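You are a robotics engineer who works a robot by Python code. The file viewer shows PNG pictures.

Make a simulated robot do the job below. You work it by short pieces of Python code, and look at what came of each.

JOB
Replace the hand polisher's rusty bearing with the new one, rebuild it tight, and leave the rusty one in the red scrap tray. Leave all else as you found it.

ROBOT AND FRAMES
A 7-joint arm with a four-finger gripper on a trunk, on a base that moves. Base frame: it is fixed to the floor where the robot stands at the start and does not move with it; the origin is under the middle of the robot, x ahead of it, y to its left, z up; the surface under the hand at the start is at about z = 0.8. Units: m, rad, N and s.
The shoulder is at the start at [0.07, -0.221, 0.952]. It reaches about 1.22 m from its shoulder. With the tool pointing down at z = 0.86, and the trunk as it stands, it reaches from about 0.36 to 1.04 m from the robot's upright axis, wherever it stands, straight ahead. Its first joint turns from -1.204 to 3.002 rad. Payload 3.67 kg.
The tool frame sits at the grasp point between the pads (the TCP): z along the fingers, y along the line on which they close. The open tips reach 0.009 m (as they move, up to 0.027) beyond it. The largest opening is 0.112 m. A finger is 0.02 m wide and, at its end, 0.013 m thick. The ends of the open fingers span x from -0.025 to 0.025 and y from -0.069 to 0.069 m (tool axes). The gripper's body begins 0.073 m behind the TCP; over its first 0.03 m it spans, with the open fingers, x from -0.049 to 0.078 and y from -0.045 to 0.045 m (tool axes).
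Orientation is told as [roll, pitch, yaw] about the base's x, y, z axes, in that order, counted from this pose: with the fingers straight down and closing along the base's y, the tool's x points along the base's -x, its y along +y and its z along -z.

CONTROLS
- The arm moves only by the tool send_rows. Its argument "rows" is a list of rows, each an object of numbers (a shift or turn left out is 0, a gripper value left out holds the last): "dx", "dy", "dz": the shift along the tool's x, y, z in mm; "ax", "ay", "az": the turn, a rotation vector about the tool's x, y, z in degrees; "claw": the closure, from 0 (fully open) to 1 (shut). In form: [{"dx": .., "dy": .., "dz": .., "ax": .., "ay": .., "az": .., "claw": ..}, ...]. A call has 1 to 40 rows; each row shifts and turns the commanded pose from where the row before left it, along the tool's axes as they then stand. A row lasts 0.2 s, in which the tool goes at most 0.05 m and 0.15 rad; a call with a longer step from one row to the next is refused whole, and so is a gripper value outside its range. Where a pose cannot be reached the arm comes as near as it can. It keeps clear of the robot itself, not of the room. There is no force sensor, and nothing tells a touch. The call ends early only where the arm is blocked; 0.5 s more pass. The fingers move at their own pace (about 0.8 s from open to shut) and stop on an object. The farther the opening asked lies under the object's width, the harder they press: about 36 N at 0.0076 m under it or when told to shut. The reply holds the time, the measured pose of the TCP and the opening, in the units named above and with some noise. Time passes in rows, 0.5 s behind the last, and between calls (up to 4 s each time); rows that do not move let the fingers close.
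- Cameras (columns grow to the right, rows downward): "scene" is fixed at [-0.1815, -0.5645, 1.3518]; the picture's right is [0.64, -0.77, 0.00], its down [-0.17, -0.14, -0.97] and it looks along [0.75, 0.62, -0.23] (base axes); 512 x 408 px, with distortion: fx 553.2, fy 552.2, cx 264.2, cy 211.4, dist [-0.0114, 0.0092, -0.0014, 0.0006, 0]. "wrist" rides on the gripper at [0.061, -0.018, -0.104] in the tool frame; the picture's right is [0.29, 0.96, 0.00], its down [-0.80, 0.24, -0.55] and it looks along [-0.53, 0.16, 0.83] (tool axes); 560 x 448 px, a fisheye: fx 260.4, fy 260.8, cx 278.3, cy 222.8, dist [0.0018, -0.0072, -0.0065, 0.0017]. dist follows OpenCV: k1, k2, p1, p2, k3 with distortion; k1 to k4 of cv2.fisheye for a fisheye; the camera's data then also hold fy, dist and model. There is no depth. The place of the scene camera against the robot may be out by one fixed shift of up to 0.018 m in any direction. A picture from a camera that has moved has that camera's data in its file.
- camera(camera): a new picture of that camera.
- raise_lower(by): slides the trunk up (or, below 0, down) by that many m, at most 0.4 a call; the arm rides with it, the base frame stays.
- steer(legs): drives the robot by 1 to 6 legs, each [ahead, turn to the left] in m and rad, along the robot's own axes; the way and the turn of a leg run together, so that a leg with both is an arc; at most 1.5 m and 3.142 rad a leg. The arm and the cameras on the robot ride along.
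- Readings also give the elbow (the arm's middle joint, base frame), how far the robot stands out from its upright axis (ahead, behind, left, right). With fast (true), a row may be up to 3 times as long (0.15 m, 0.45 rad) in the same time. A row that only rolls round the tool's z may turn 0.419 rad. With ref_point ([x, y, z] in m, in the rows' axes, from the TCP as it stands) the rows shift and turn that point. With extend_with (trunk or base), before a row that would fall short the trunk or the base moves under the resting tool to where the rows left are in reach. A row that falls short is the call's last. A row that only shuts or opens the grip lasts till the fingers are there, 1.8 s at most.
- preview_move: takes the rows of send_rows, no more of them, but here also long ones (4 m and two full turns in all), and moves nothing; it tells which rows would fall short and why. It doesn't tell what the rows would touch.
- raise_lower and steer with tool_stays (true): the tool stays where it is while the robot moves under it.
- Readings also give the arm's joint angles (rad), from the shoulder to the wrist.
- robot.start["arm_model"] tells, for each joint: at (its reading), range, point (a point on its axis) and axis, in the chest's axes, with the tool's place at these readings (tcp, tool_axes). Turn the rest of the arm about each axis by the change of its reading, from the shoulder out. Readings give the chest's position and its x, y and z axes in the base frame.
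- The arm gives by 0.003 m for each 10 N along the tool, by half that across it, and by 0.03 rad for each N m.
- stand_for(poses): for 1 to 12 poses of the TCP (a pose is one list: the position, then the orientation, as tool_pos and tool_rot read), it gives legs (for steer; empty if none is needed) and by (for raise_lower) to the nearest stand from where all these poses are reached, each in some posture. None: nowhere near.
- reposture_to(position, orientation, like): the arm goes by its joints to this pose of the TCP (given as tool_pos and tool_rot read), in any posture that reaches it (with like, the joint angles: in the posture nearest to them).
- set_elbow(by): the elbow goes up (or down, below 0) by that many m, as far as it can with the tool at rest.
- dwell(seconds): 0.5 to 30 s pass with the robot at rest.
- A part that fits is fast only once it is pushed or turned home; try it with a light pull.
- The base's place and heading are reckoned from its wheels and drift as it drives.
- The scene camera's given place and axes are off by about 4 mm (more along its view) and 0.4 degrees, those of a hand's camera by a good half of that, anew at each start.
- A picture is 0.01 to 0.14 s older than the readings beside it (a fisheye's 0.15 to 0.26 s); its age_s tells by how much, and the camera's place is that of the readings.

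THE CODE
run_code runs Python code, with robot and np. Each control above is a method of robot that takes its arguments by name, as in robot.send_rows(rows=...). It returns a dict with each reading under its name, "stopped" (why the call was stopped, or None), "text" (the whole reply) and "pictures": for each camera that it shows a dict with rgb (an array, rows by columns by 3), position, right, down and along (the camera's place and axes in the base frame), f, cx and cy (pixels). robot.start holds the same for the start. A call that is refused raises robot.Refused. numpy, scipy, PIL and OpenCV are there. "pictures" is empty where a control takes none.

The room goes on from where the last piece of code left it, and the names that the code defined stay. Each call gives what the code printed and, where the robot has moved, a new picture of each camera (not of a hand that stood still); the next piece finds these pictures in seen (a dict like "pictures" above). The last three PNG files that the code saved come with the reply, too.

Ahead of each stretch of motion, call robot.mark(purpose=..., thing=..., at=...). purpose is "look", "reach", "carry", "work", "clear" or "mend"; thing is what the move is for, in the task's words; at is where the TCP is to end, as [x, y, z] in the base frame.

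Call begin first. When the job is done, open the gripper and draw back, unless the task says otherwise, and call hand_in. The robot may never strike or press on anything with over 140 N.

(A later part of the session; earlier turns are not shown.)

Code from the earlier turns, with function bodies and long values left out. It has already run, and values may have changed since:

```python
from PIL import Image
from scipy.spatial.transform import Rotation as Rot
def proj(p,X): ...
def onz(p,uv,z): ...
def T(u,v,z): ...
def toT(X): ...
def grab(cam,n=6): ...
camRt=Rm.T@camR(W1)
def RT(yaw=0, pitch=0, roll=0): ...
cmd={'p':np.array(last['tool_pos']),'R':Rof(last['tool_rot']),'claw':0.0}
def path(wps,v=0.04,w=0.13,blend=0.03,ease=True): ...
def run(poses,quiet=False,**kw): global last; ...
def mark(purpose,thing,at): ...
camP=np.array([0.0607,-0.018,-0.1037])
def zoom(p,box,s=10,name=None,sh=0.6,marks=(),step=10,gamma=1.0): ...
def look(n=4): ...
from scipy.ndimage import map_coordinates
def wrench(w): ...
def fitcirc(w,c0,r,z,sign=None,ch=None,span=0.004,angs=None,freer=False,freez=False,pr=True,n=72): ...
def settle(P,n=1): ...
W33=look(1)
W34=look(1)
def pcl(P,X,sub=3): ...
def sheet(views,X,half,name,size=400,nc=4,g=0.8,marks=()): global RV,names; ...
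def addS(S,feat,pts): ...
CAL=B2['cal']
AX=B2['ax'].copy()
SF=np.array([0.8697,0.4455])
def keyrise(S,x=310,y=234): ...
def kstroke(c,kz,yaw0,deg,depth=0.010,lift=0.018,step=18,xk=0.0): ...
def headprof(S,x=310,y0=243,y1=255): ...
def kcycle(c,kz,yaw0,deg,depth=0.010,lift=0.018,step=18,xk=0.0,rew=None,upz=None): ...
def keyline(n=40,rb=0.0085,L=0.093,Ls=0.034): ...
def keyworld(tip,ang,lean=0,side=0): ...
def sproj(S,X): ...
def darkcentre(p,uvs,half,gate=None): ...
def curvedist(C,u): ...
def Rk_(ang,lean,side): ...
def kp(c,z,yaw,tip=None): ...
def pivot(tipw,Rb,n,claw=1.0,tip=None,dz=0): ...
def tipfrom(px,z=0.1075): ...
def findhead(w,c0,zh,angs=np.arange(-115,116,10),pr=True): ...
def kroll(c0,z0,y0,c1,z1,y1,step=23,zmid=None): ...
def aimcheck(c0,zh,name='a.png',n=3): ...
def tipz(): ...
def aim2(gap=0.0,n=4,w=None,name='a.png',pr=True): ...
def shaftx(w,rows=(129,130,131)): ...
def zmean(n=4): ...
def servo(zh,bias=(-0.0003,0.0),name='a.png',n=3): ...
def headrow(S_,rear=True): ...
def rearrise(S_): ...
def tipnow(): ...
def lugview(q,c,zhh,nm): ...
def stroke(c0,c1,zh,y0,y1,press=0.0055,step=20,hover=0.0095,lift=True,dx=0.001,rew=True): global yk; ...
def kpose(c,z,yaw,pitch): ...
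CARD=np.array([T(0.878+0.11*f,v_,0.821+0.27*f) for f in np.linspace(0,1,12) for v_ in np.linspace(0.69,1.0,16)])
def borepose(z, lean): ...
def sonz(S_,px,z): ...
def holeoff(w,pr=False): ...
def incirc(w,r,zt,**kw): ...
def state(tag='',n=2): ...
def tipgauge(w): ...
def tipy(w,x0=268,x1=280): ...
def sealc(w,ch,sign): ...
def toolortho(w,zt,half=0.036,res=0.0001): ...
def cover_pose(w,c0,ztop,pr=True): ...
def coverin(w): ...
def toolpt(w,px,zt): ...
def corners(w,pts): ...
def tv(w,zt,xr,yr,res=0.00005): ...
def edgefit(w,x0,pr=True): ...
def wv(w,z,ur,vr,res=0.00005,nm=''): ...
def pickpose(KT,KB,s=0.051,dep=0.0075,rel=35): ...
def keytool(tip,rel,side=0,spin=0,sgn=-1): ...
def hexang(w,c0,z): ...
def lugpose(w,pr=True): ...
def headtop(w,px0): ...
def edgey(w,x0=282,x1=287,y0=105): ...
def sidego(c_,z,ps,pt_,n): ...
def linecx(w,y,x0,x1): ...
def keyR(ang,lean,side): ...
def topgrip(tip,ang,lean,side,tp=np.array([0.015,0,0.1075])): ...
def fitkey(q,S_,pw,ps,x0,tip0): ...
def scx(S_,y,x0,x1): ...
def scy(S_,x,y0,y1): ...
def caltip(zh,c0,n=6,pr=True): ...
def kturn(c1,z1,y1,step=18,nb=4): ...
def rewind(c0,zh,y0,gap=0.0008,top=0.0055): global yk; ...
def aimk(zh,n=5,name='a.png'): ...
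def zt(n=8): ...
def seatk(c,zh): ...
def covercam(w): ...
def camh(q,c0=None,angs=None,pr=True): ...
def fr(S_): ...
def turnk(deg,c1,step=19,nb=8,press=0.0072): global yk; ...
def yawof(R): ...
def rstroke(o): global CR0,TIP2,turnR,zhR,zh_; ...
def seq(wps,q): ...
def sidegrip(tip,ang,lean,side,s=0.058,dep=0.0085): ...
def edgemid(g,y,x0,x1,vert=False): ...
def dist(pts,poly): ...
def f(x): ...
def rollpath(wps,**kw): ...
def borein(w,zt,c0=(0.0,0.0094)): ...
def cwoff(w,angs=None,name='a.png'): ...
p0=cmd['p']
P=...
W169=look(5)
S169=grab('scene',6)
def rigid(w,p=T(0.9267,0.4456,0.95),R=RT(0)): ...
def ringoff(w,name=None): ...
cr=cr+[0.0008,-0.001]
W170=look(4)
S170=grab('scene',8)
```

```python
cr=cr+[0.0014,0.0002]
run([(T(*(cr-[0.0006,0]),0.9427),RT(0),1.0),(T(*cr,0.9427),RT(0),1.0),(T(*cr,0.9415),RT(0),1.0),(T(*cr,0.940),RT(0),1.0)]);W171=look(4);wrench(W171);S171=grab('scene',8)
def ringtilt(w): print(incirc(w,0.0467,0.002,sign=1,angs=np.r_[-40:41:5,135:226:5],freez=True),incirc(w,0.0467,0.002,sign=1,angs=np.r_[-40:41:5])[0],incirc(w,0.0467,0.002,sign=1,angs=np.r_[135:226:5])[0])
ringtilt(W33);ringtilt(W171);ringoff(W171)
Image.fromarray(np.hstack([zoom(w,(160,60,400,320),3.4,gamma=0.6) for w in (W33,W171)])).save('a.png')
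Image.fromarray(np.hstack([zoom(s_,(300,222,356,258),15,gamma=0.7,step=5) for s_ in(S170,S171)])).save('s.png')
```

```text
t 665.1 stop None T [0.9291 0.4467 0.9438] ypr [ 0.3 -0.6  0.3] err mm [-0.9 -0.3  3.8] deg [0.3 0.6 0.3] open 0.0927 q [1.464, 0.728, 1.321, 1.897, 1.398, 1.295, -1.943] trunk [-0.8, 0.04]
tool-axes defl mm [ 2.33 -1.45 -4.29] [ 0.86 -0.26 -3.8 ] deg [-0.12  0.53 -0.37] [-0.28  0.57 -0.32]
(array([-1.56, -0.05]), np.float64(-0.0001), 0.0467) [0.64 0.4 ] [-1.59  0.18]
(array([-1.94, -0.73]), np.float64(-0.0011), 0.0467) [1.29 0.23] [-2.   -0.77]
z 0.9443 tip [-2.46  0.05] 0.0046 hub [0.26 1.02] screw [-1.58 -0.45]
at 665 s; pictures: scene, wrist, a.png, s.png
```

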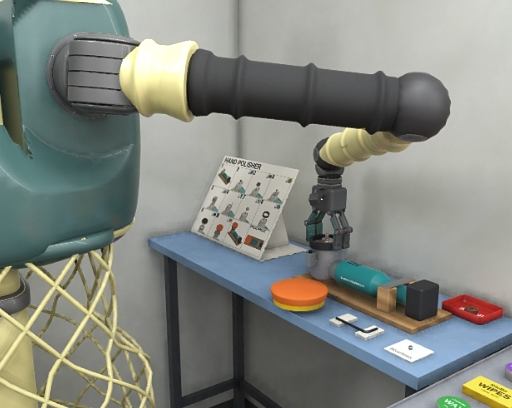

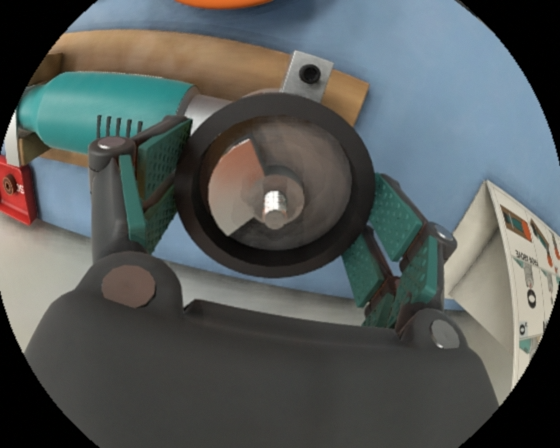

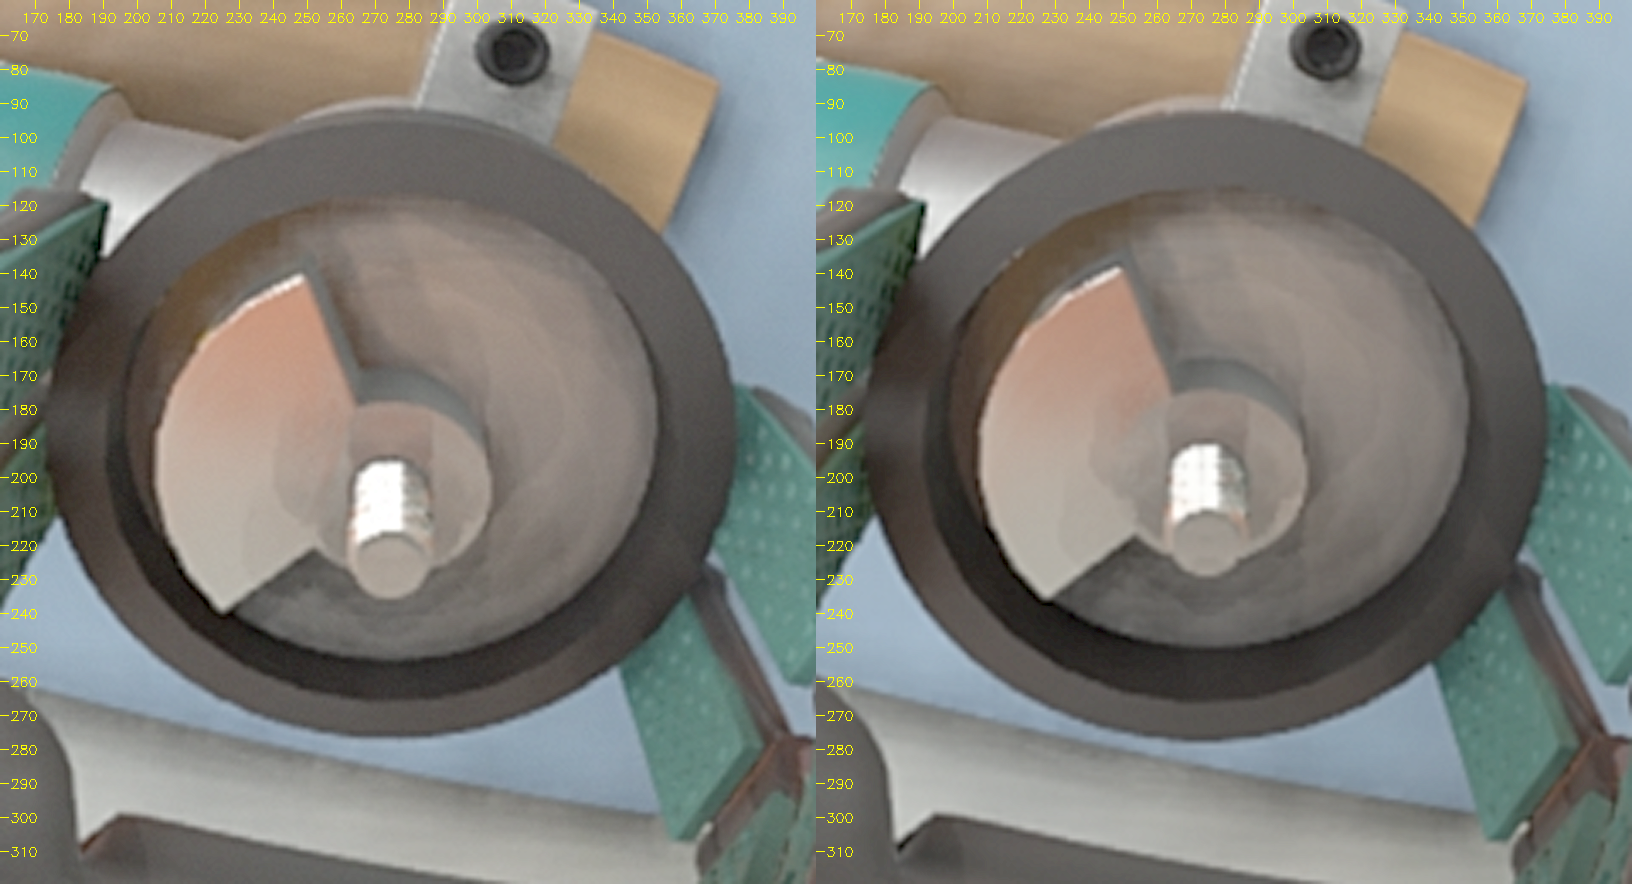

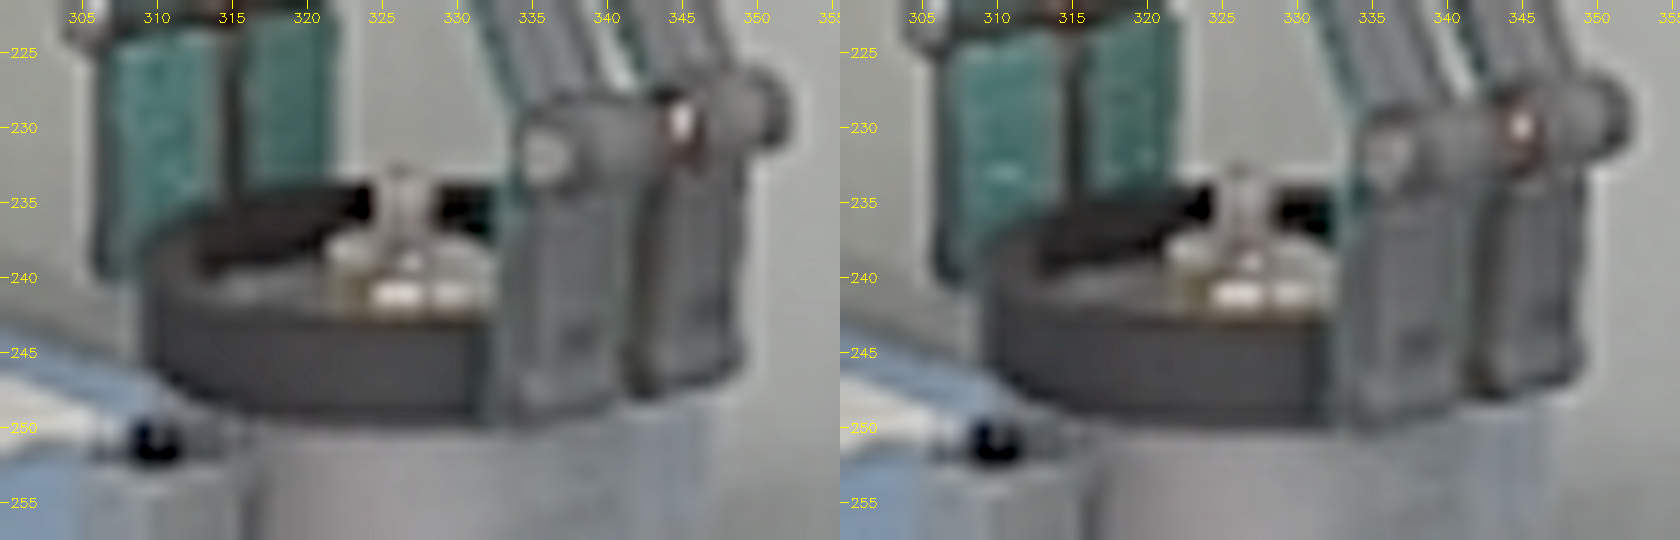

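```python
cr=cr+[-0.0007,0.0]
run([(T(*cr,z_),RT(0),1.0) for z_ in(0.9385,0.937,0.9355,0.934,0.933)]);W172=look(4);wrench(W172);S172=grab('scene',8)
ringtilt(W172);ringoff(W172)
Image.fromarray(np.hstack([zoom(w,(160,60,400,320),3.4,gamma=0.6) for w in (W33,W172)])).save('a.png')
Image.fromarray(np.hstack([zoom(s_,(300,222,356,258),15,gamma=0.7,step=5) for s_ in(S171,S172)])).save('s.png')
```

```text
t 666.2 stop None T [0.9266 0.4465 0.9425] ypr [ 0.3 -0.3  0.3] err mm [-2.7 -0.5  9.5] deg [0.3 0.3 0.3] open 0.0927 q [1.463, 0.728, 1.319, 1.897, 1.393, 1.292, -1.939] trunk [-0.8, 0.04]
tool-axes defl mm [ 1.15 -0.56 -9.61] [ 2.68 -0.49 -9.5 ] deg [-0.1   0.31 -0.35] [-0.29  0.34 -0.32]
(array([-1.34, -0.24]), np.float64(0.0007), 0.0467) [0.04 0.13] [-2.05 -1.13]
z 0.9426 tip [-1.6  -0.43] 0.0047 hub [1.18 0.73] screw [-1.07 -0.85]
at 666 s; pictures: scene, wrist, a.png, s.png
```

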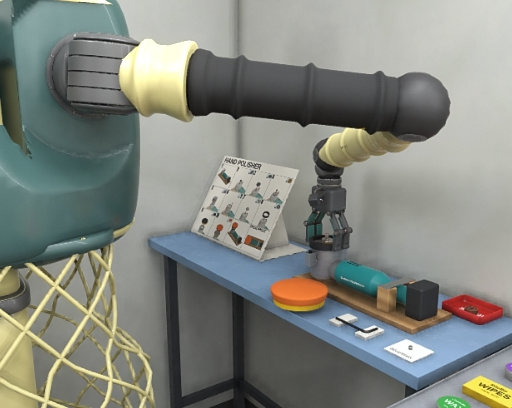

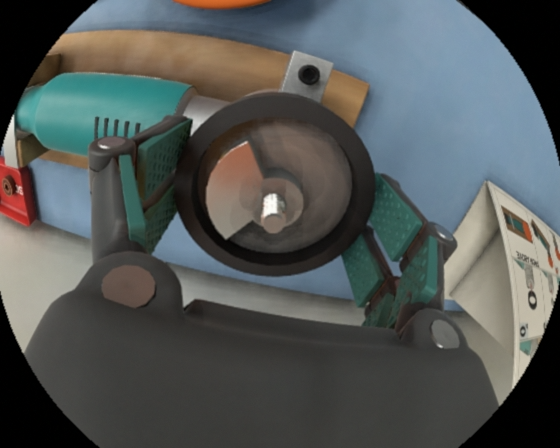

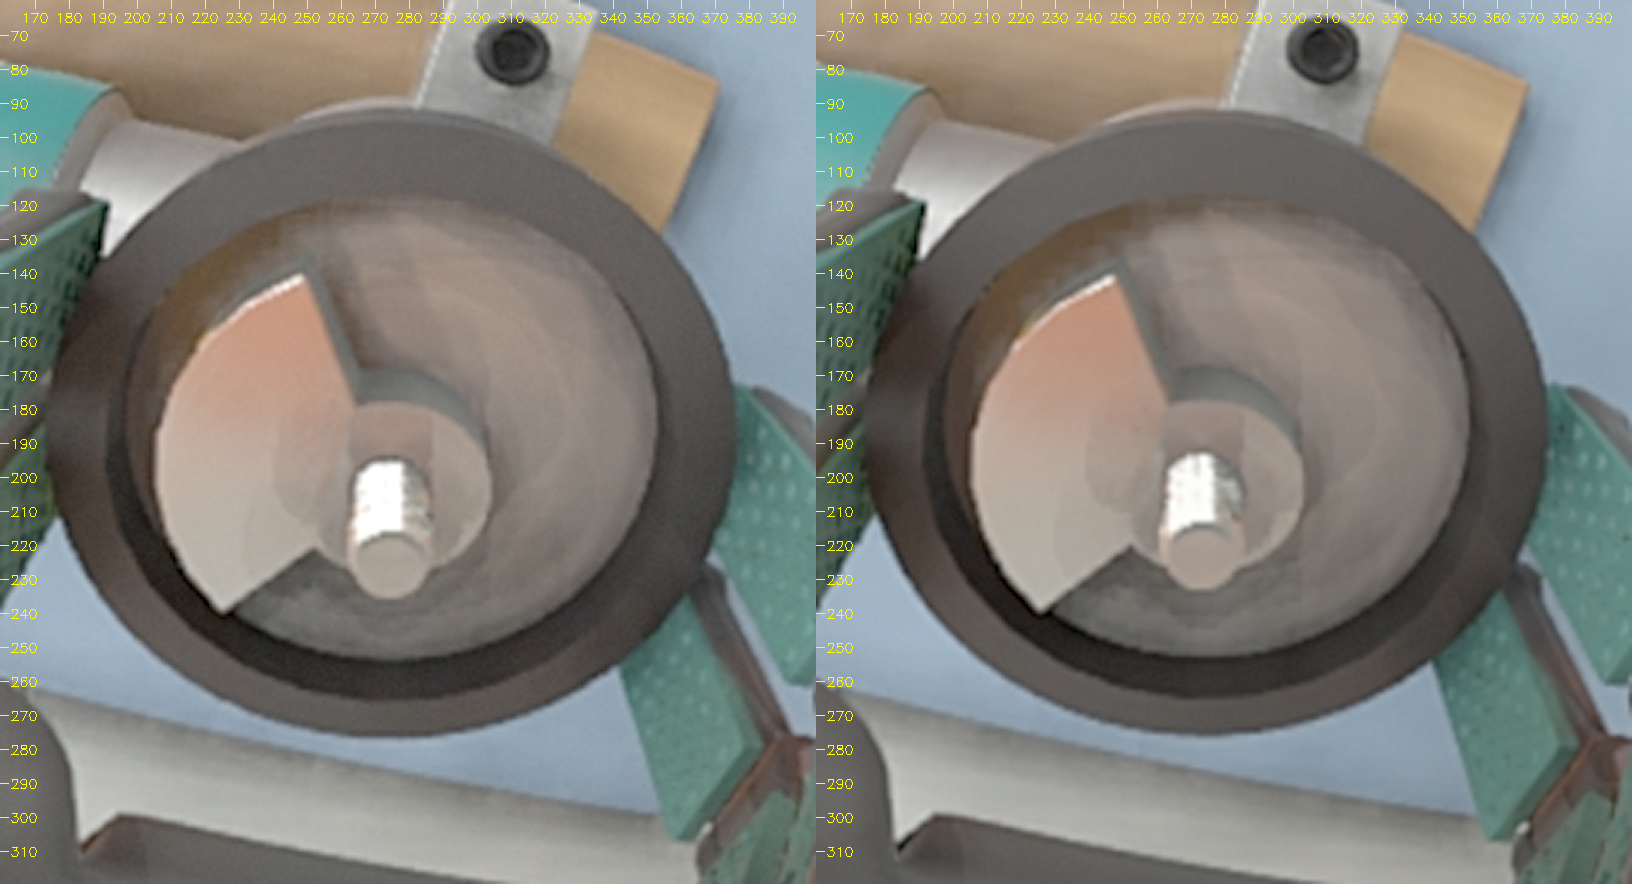

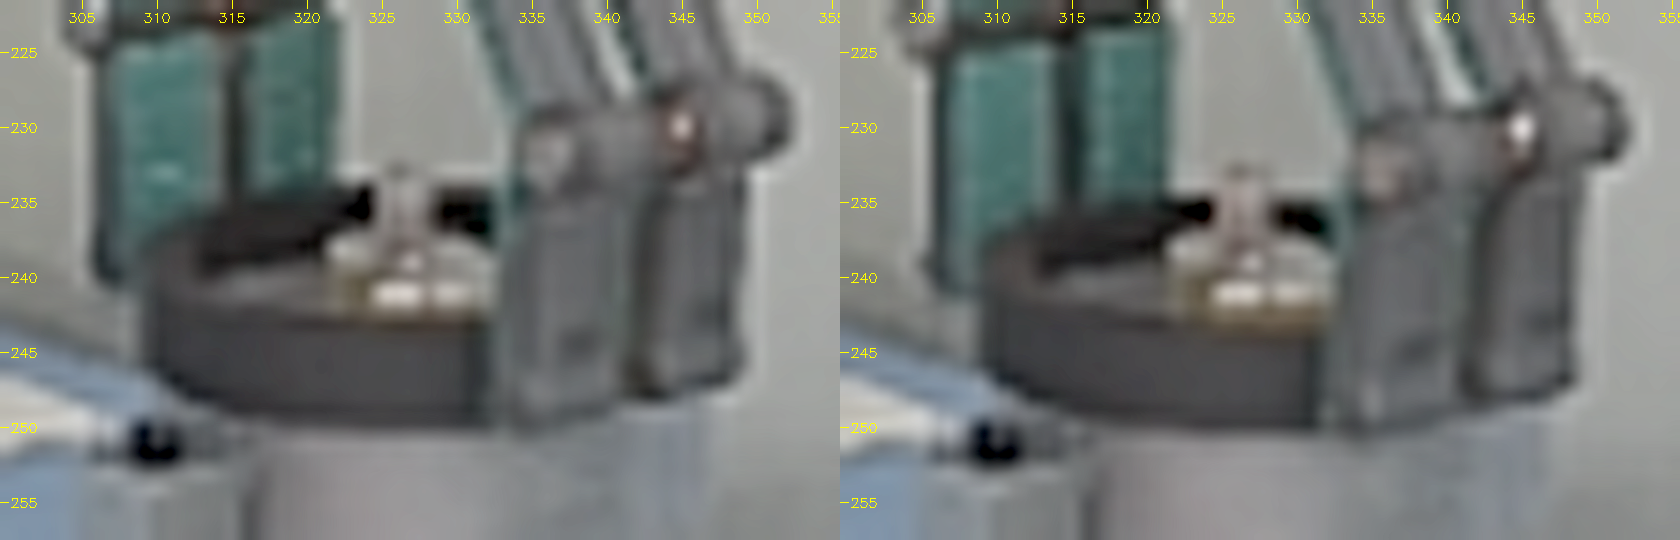

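```python
run([(T(*(cr-[0.0006,0]),z_),RT(0),1.0) for z_ in(0.937,0.941,0.9435,0.9445)]);W173=look(4);wrench(W173);S173=grab('scene',8)
ringtilt(W173);ringoff(W173)
Image.fromarray(np.hstack([zoom(w,(160,60,400,320),3.4,gamma=0.6) for w in (W172,W173)])).save('a.png')
Image.fromarray(np.hstack([zoom(s_,(300,222,356,258),15,gamma=0.7,step=5) for s_ in(S172,S173)])).save('s.png')
```

```text
t 667.3 stop None T [0.9276 0.4464 0.9487] ypr [ 0.4 -0.2  0.2] err mm [-1.1 -0.6  4.2] deg [0.2 0.2 0.4] open 0.0927 q [1.473, 0.73, 1.318, 1.906, 1.396, 1.295, -1.937] trunk [-0.8, 0.04]
tool-axes defl mm [ 0.85 -1.74 -4.48] [ 1.13 -0.56 -4.2 ] deg [-0.09  0.23 -0.44] [-0.17  0.23 -0.43]
(array([-1.37, -0.25]), np.float64(0.0008), 0.0467) [-0.07  0.12] [-1.94 -1.02]
z 0.949 tip [-0.12  0.69] 0.0048 hub [2.35 2.2 ] screw [-1.59  0.19]
at 667 s; pictures: scene, wrist, a.png, s.png
```

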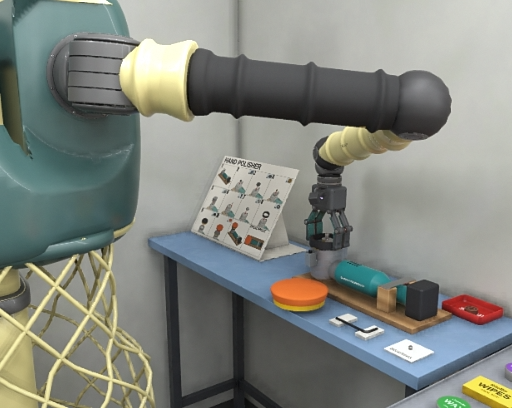

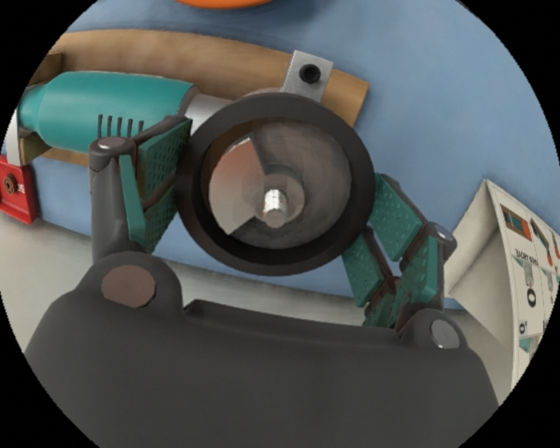

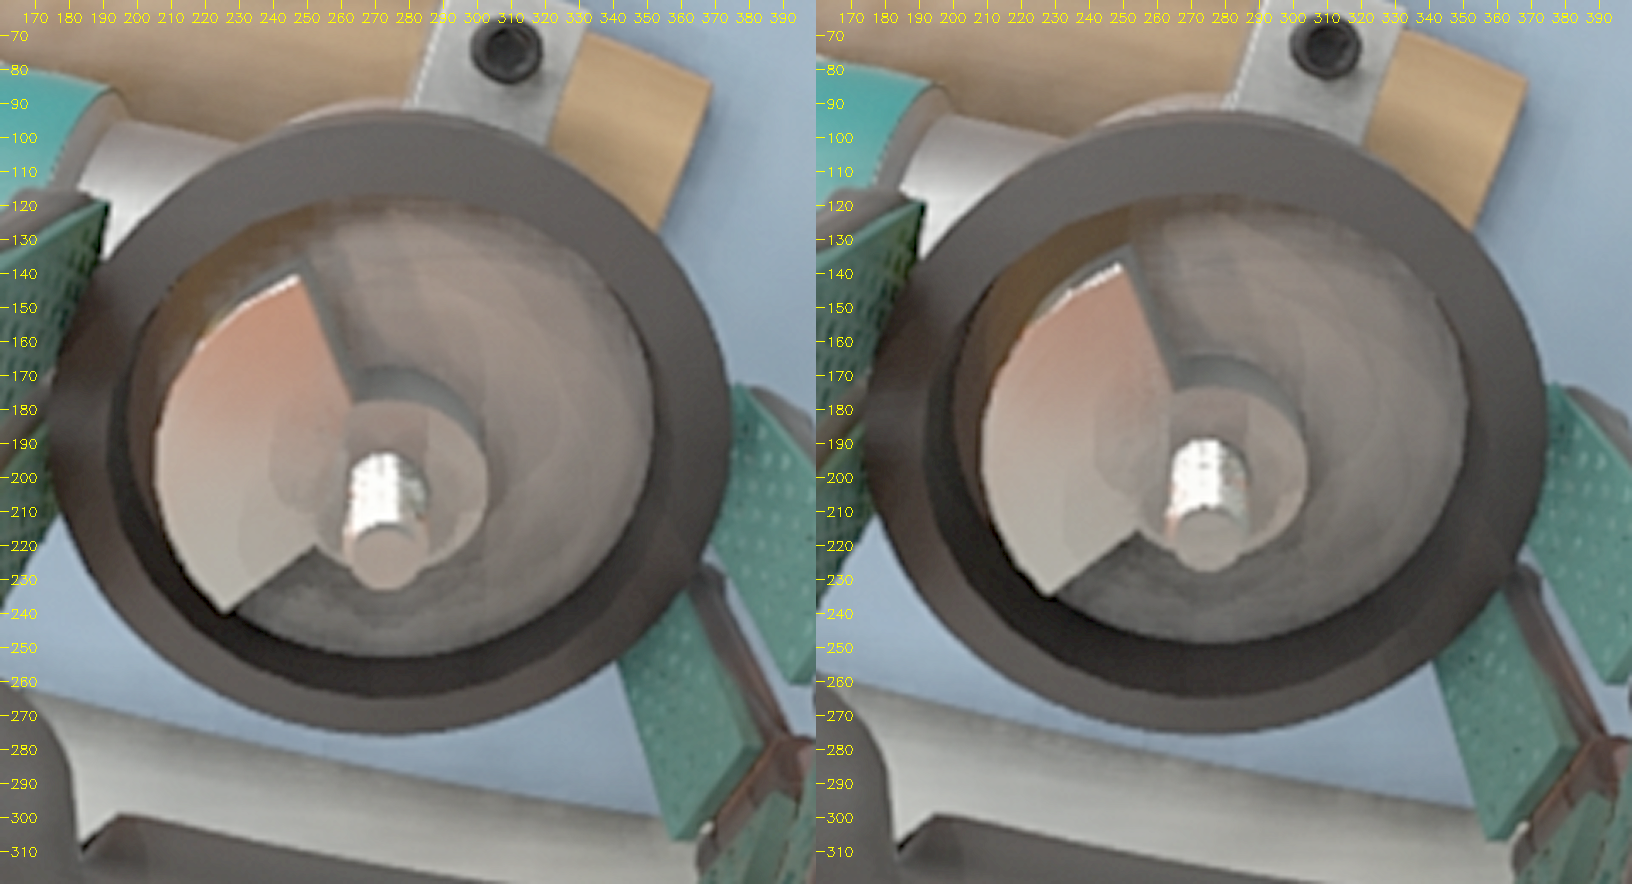

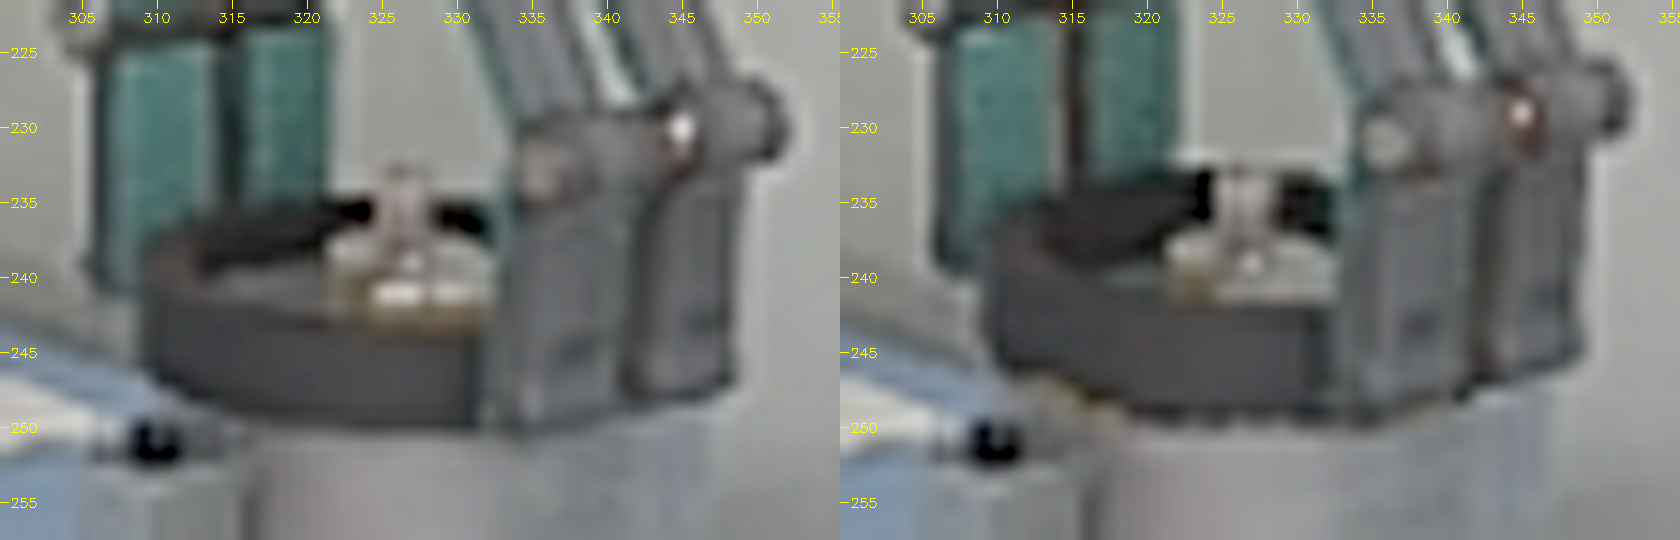

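```python
c2=cr-[0.0004,0.0]
mark('work','black ring',T(*c2,0.943))
run([(T(*c2,z_),RT(0),1.0) for z_ in(0.949,0.956,0.960,0.959,0.955,0.951,0.9485,0.9485)]);W174=look(4);ringoff(W174);ringtilt(W174)
def ringwall(w):
    """visible height of the ring's far inner wall, px"""
    g=w['rgb'].astype(float).mean(2)[:,270:281].mean(1);ys=np.linspace(240,270,301);d=np.gradient(map_coordinates(g,[ys],order=3));a=ys[np.argmin(d[:180])];b=ys[200+np.argmax(d[200:])];return round(b-a,2)
print([ringwall(w) for w in(W33,W34,W170,W171,W172,W173)])
zoom(W174,(160,60,400,320),3.4,'a.png',gamma=0.6);
```

```text
t 669.0 stop None T [0.9296 0.4451 0.9505] ypr [ 0.4 -0.2  0.2] err mm [ 0.7 -1.9  2. ] deg [0.2 0.2 0.4] open 0.0927 q [1.482, 0.731, 1.314, 1.908, 1.403, 1.295, -1.936] trunk [-0.8, 0.04]
z 0.9521 tip [-2.41  0.36] 0.0046 hub [0.07 1.67] screw [-2.01  0.22]
(array([-1.33, -0.25]), np.float64(0.0008), 0.0467) [-0.07  0.09] [-1.42 -0.29]
[np.float64(12.2), np.float64(19.9), np.float64(17.9), np.float64(16.6), np.float64(12.8), np.float64(16.7)]
at 669 s; pictures: scene, wrist, a.png
```

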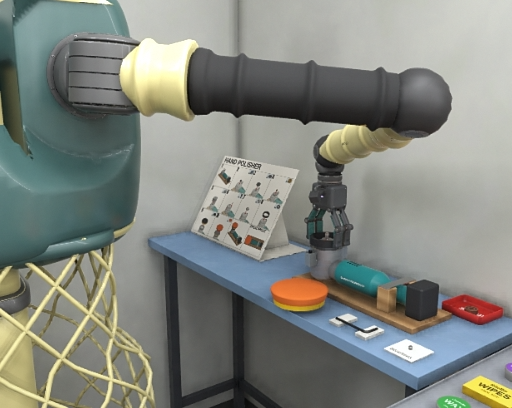

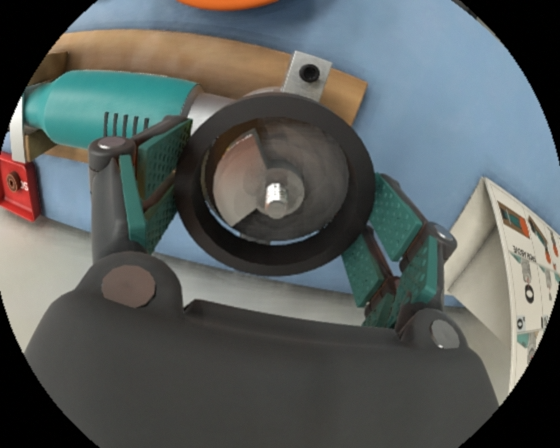

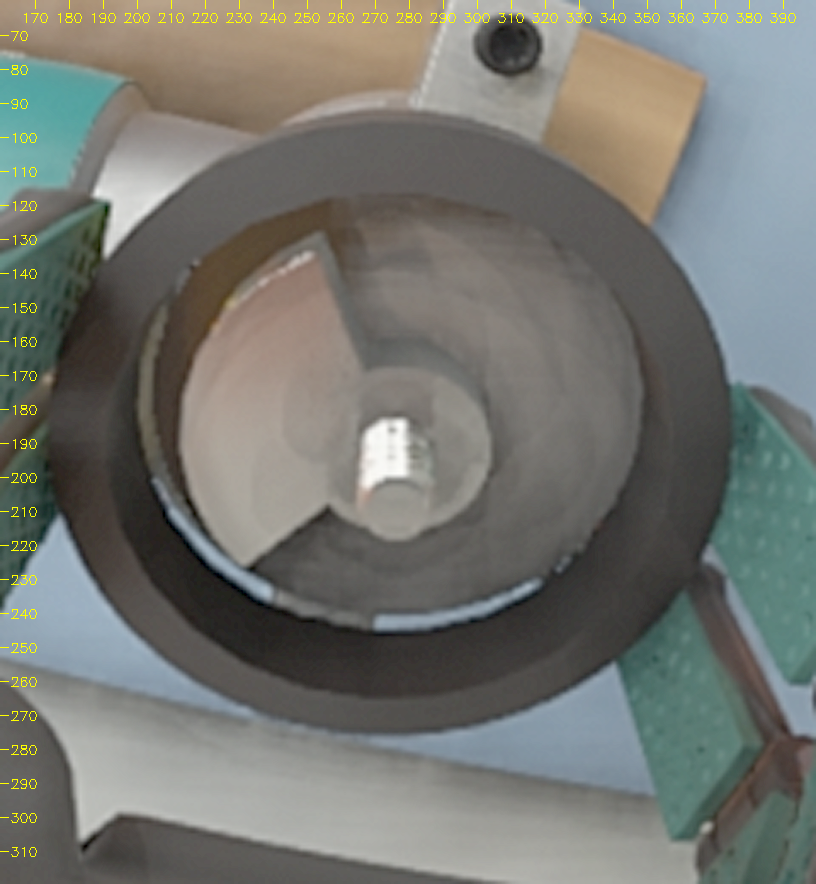

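```python
c2=c2+[-0.0006,0.0005]
run([(T(*c2,z_),RT(0),1.0) for z_ in(0.9475,0.946,0.9445,0.943,0.9415,0.940)],quiet=True);W175=look(4);wrench(W175);ringtilt(W175);ringoff(W175);print('wall',ringwall(W175))
zoom(W175,(160,60,400,320),3.4,'a.png',gamma=0.6);
```

```text
tool-axes defl mm [-0.56 -1.64 -9.11] [ 0.12 -1.42 -9.3 ] deg [-1.07 -0.05 -0.28] [-1.32  0.   -0.15]
(array([-1.26, -0.2 ]), np.float64(0.0013), 0.0467) [-0.55  0.14] [-1.98 -1.25]
z 0.9491 tip [-2.33  0.8 ] 0.0046 hub [0.19 1.64] screw [-1.76 -0.12]
wall 20.4
at 671 s; pictures: scene, wrist, a.png
```

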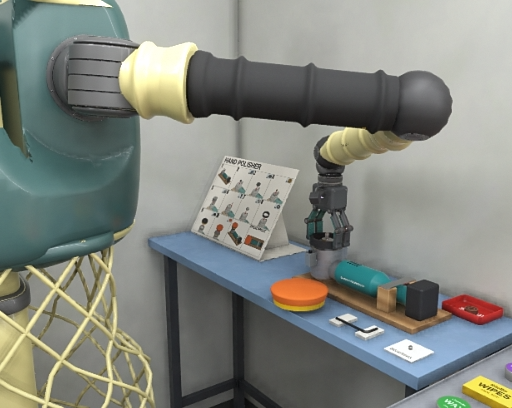

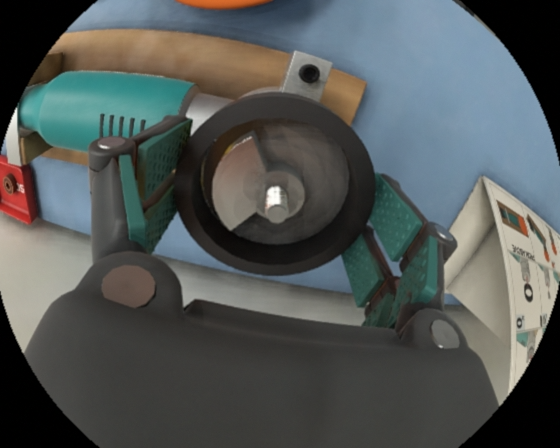

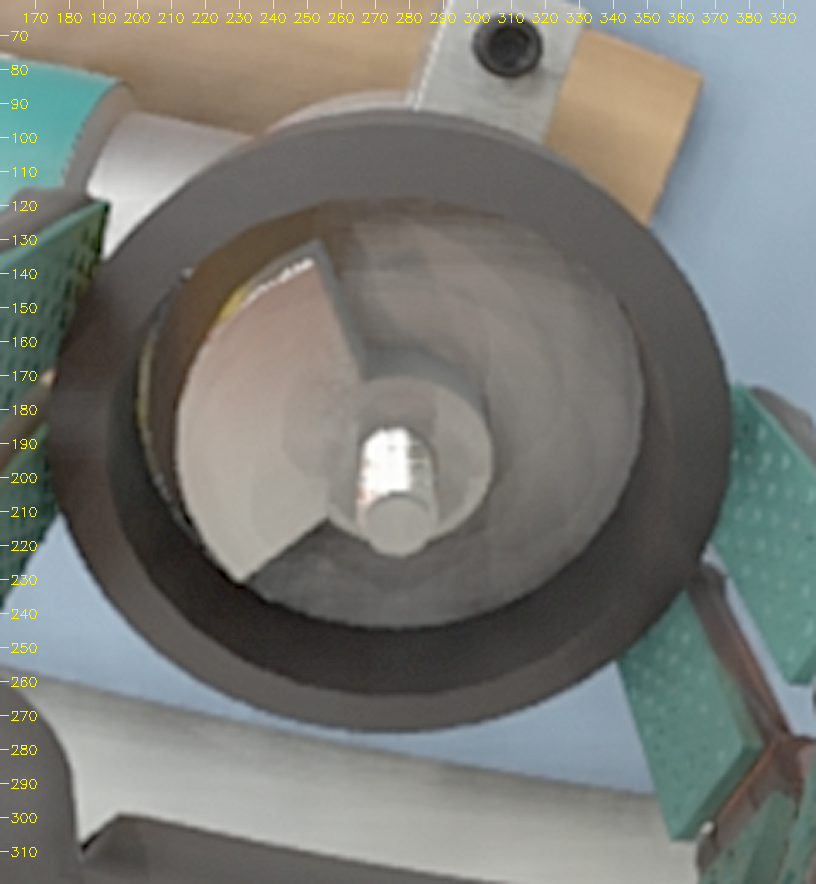

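```python
c3=c2+[-0.0003,0.0011]
run([(T(*c2,0.9435),RT(0),1.0),(T(*((c2+c3)/2),0.9462),RT(0),1.0),(T(*c3,0.9465),RT(0),1.0),(T(*c3,0.9455),RT(0),1.0),(T(*c3,0.944),RT(0),1.0),(T(*c3,0.943),RT(0),1.0)],quiet=True);W176=look(4);wrench(W176);ringtilt(W176);ringoff(W176);print('wall',ringwall(W176))
zoom(W176,(160,60,400,320),3.4,'a.png',gamma=0.6);
```

```text
tool-axes defl mm [ 0.81 -3.21 -1.54] [ 1.71 -2.8  -2.1 ] deg [-0.1   0.18 -0.42] [-0.17  0.23 -0.26]
(array([-1.13, -0.05]), np.float64(0.0008), 0.0467) [0.13 0.31] [-1.29 -0.17]
z 0.9445 tip [-1.77 -0.18] 0.0046 hub [0.95 0.94] screw [-0.83 -0.38]
wall 15.7
at 672 s; pictures: scene, wrist, a.png
```

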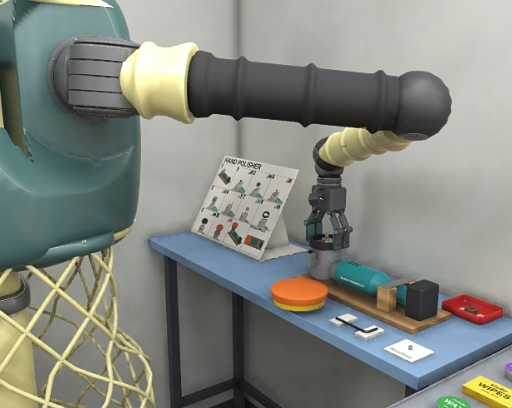

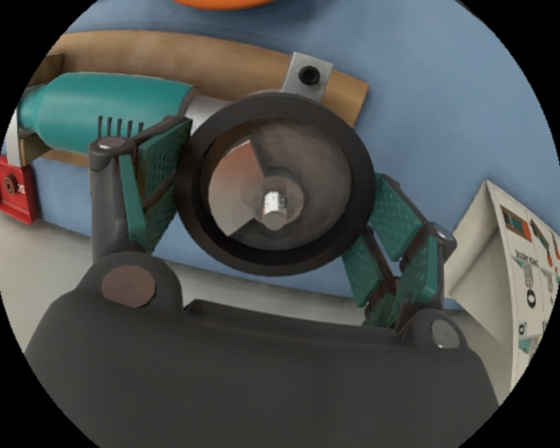

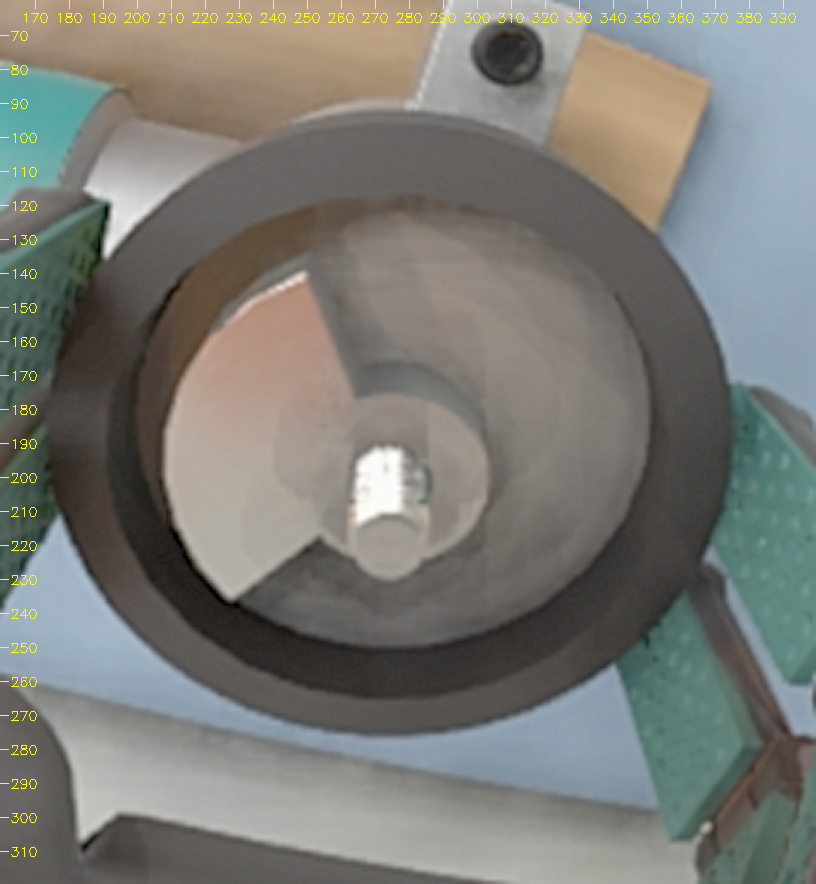

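```python
c4=c3+[-0.0004,-0.001]
run([(T(*c4,z_),RT(0),1.0) for z_ in(0.941,0.9385,0.936,0.9335,0.931,0.929,0.929)],quiet=True);W177=look(5);wrench(W177);ringtilt(W177);ringoff(W177);print('wall',ringwall(W177));S177=grab('scene',8)
Image.fromarray(np.hstack([zoom(w,(220,200,330,285),8,gamma=0.6) for w in (W33,W177)])).save('a.png')
```

```text
tool-axes defl mm [  0.22  -0.84 -13.26] [  1.24  -1.67 -13.2 ] deg [-0.2  -0.09 -0.26] [-0.46  0.06 -0.09]
(array([-1.11, -0.13]), np.float64(0.0005), 0.0467) [0.45 0.24] [-1.27 -0.19]
z 0.9423 tip [-1.  -0.6] 0.0046 hub [1.6  0.74] screw [-0.99 -0.87]
wall 12.7
at 674 s; pictures: scene, wrist, a.png
```

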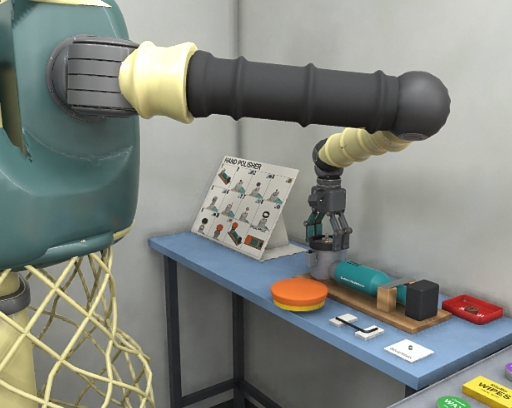

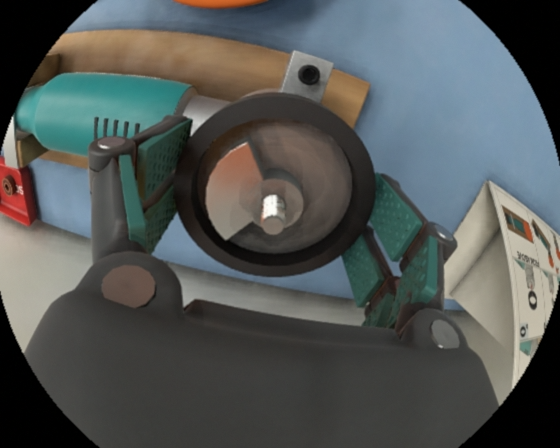

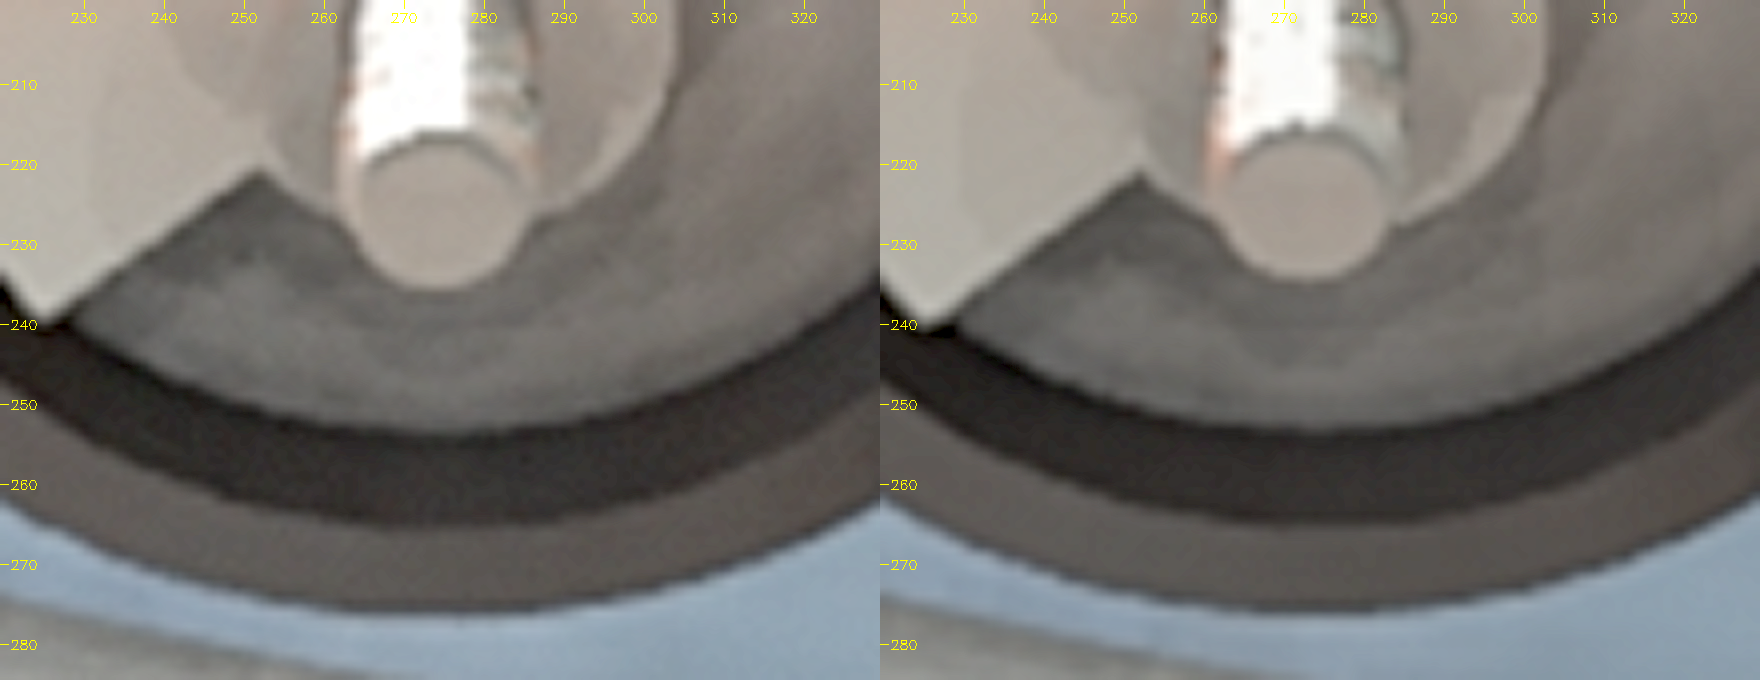

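```python
run([(T(*c4,z_),RT(0),1.0) for z_ in(0.933,0.937,0.9395,0.9408)],quiet=True);W178=look(5);wrench(W178);ringtilt(W178);ringoff(W178);print('wall',ringwall(W178));S178=grab('scene',8)
Image.fromarray(np.hstack([zoom(w,(220,200,330,285),8,gamma=0.6) for w in (W177,W178)])).save('a.png')
Image.fromarray(np.hstack([zoom(s_,(300,222,356,258),15,gamma=0.7,step=5) for s_ in(S177,S178)])).save('s.png')
```

```text
tool-axes defl mm [ 0.22 -0.8  -1.5 ] [ 1.24 -1.67 -1.5 ] deg [-0.2  -0.04 -0.28] [-0.46  0.06 -0.21]
(array([-1.09, -0.17]), np.float64(0.0005), 0.0467) [0.52 0.11] [-1.84 -1.1 ]
z 0.9423 tip [-0.95 -0.55] 0.0046 hub [1.66 0.73] screw [-0.97 -0.89]
wall 12.5
at 675 s; pictures: scene, wrist, a.png, s.png
```

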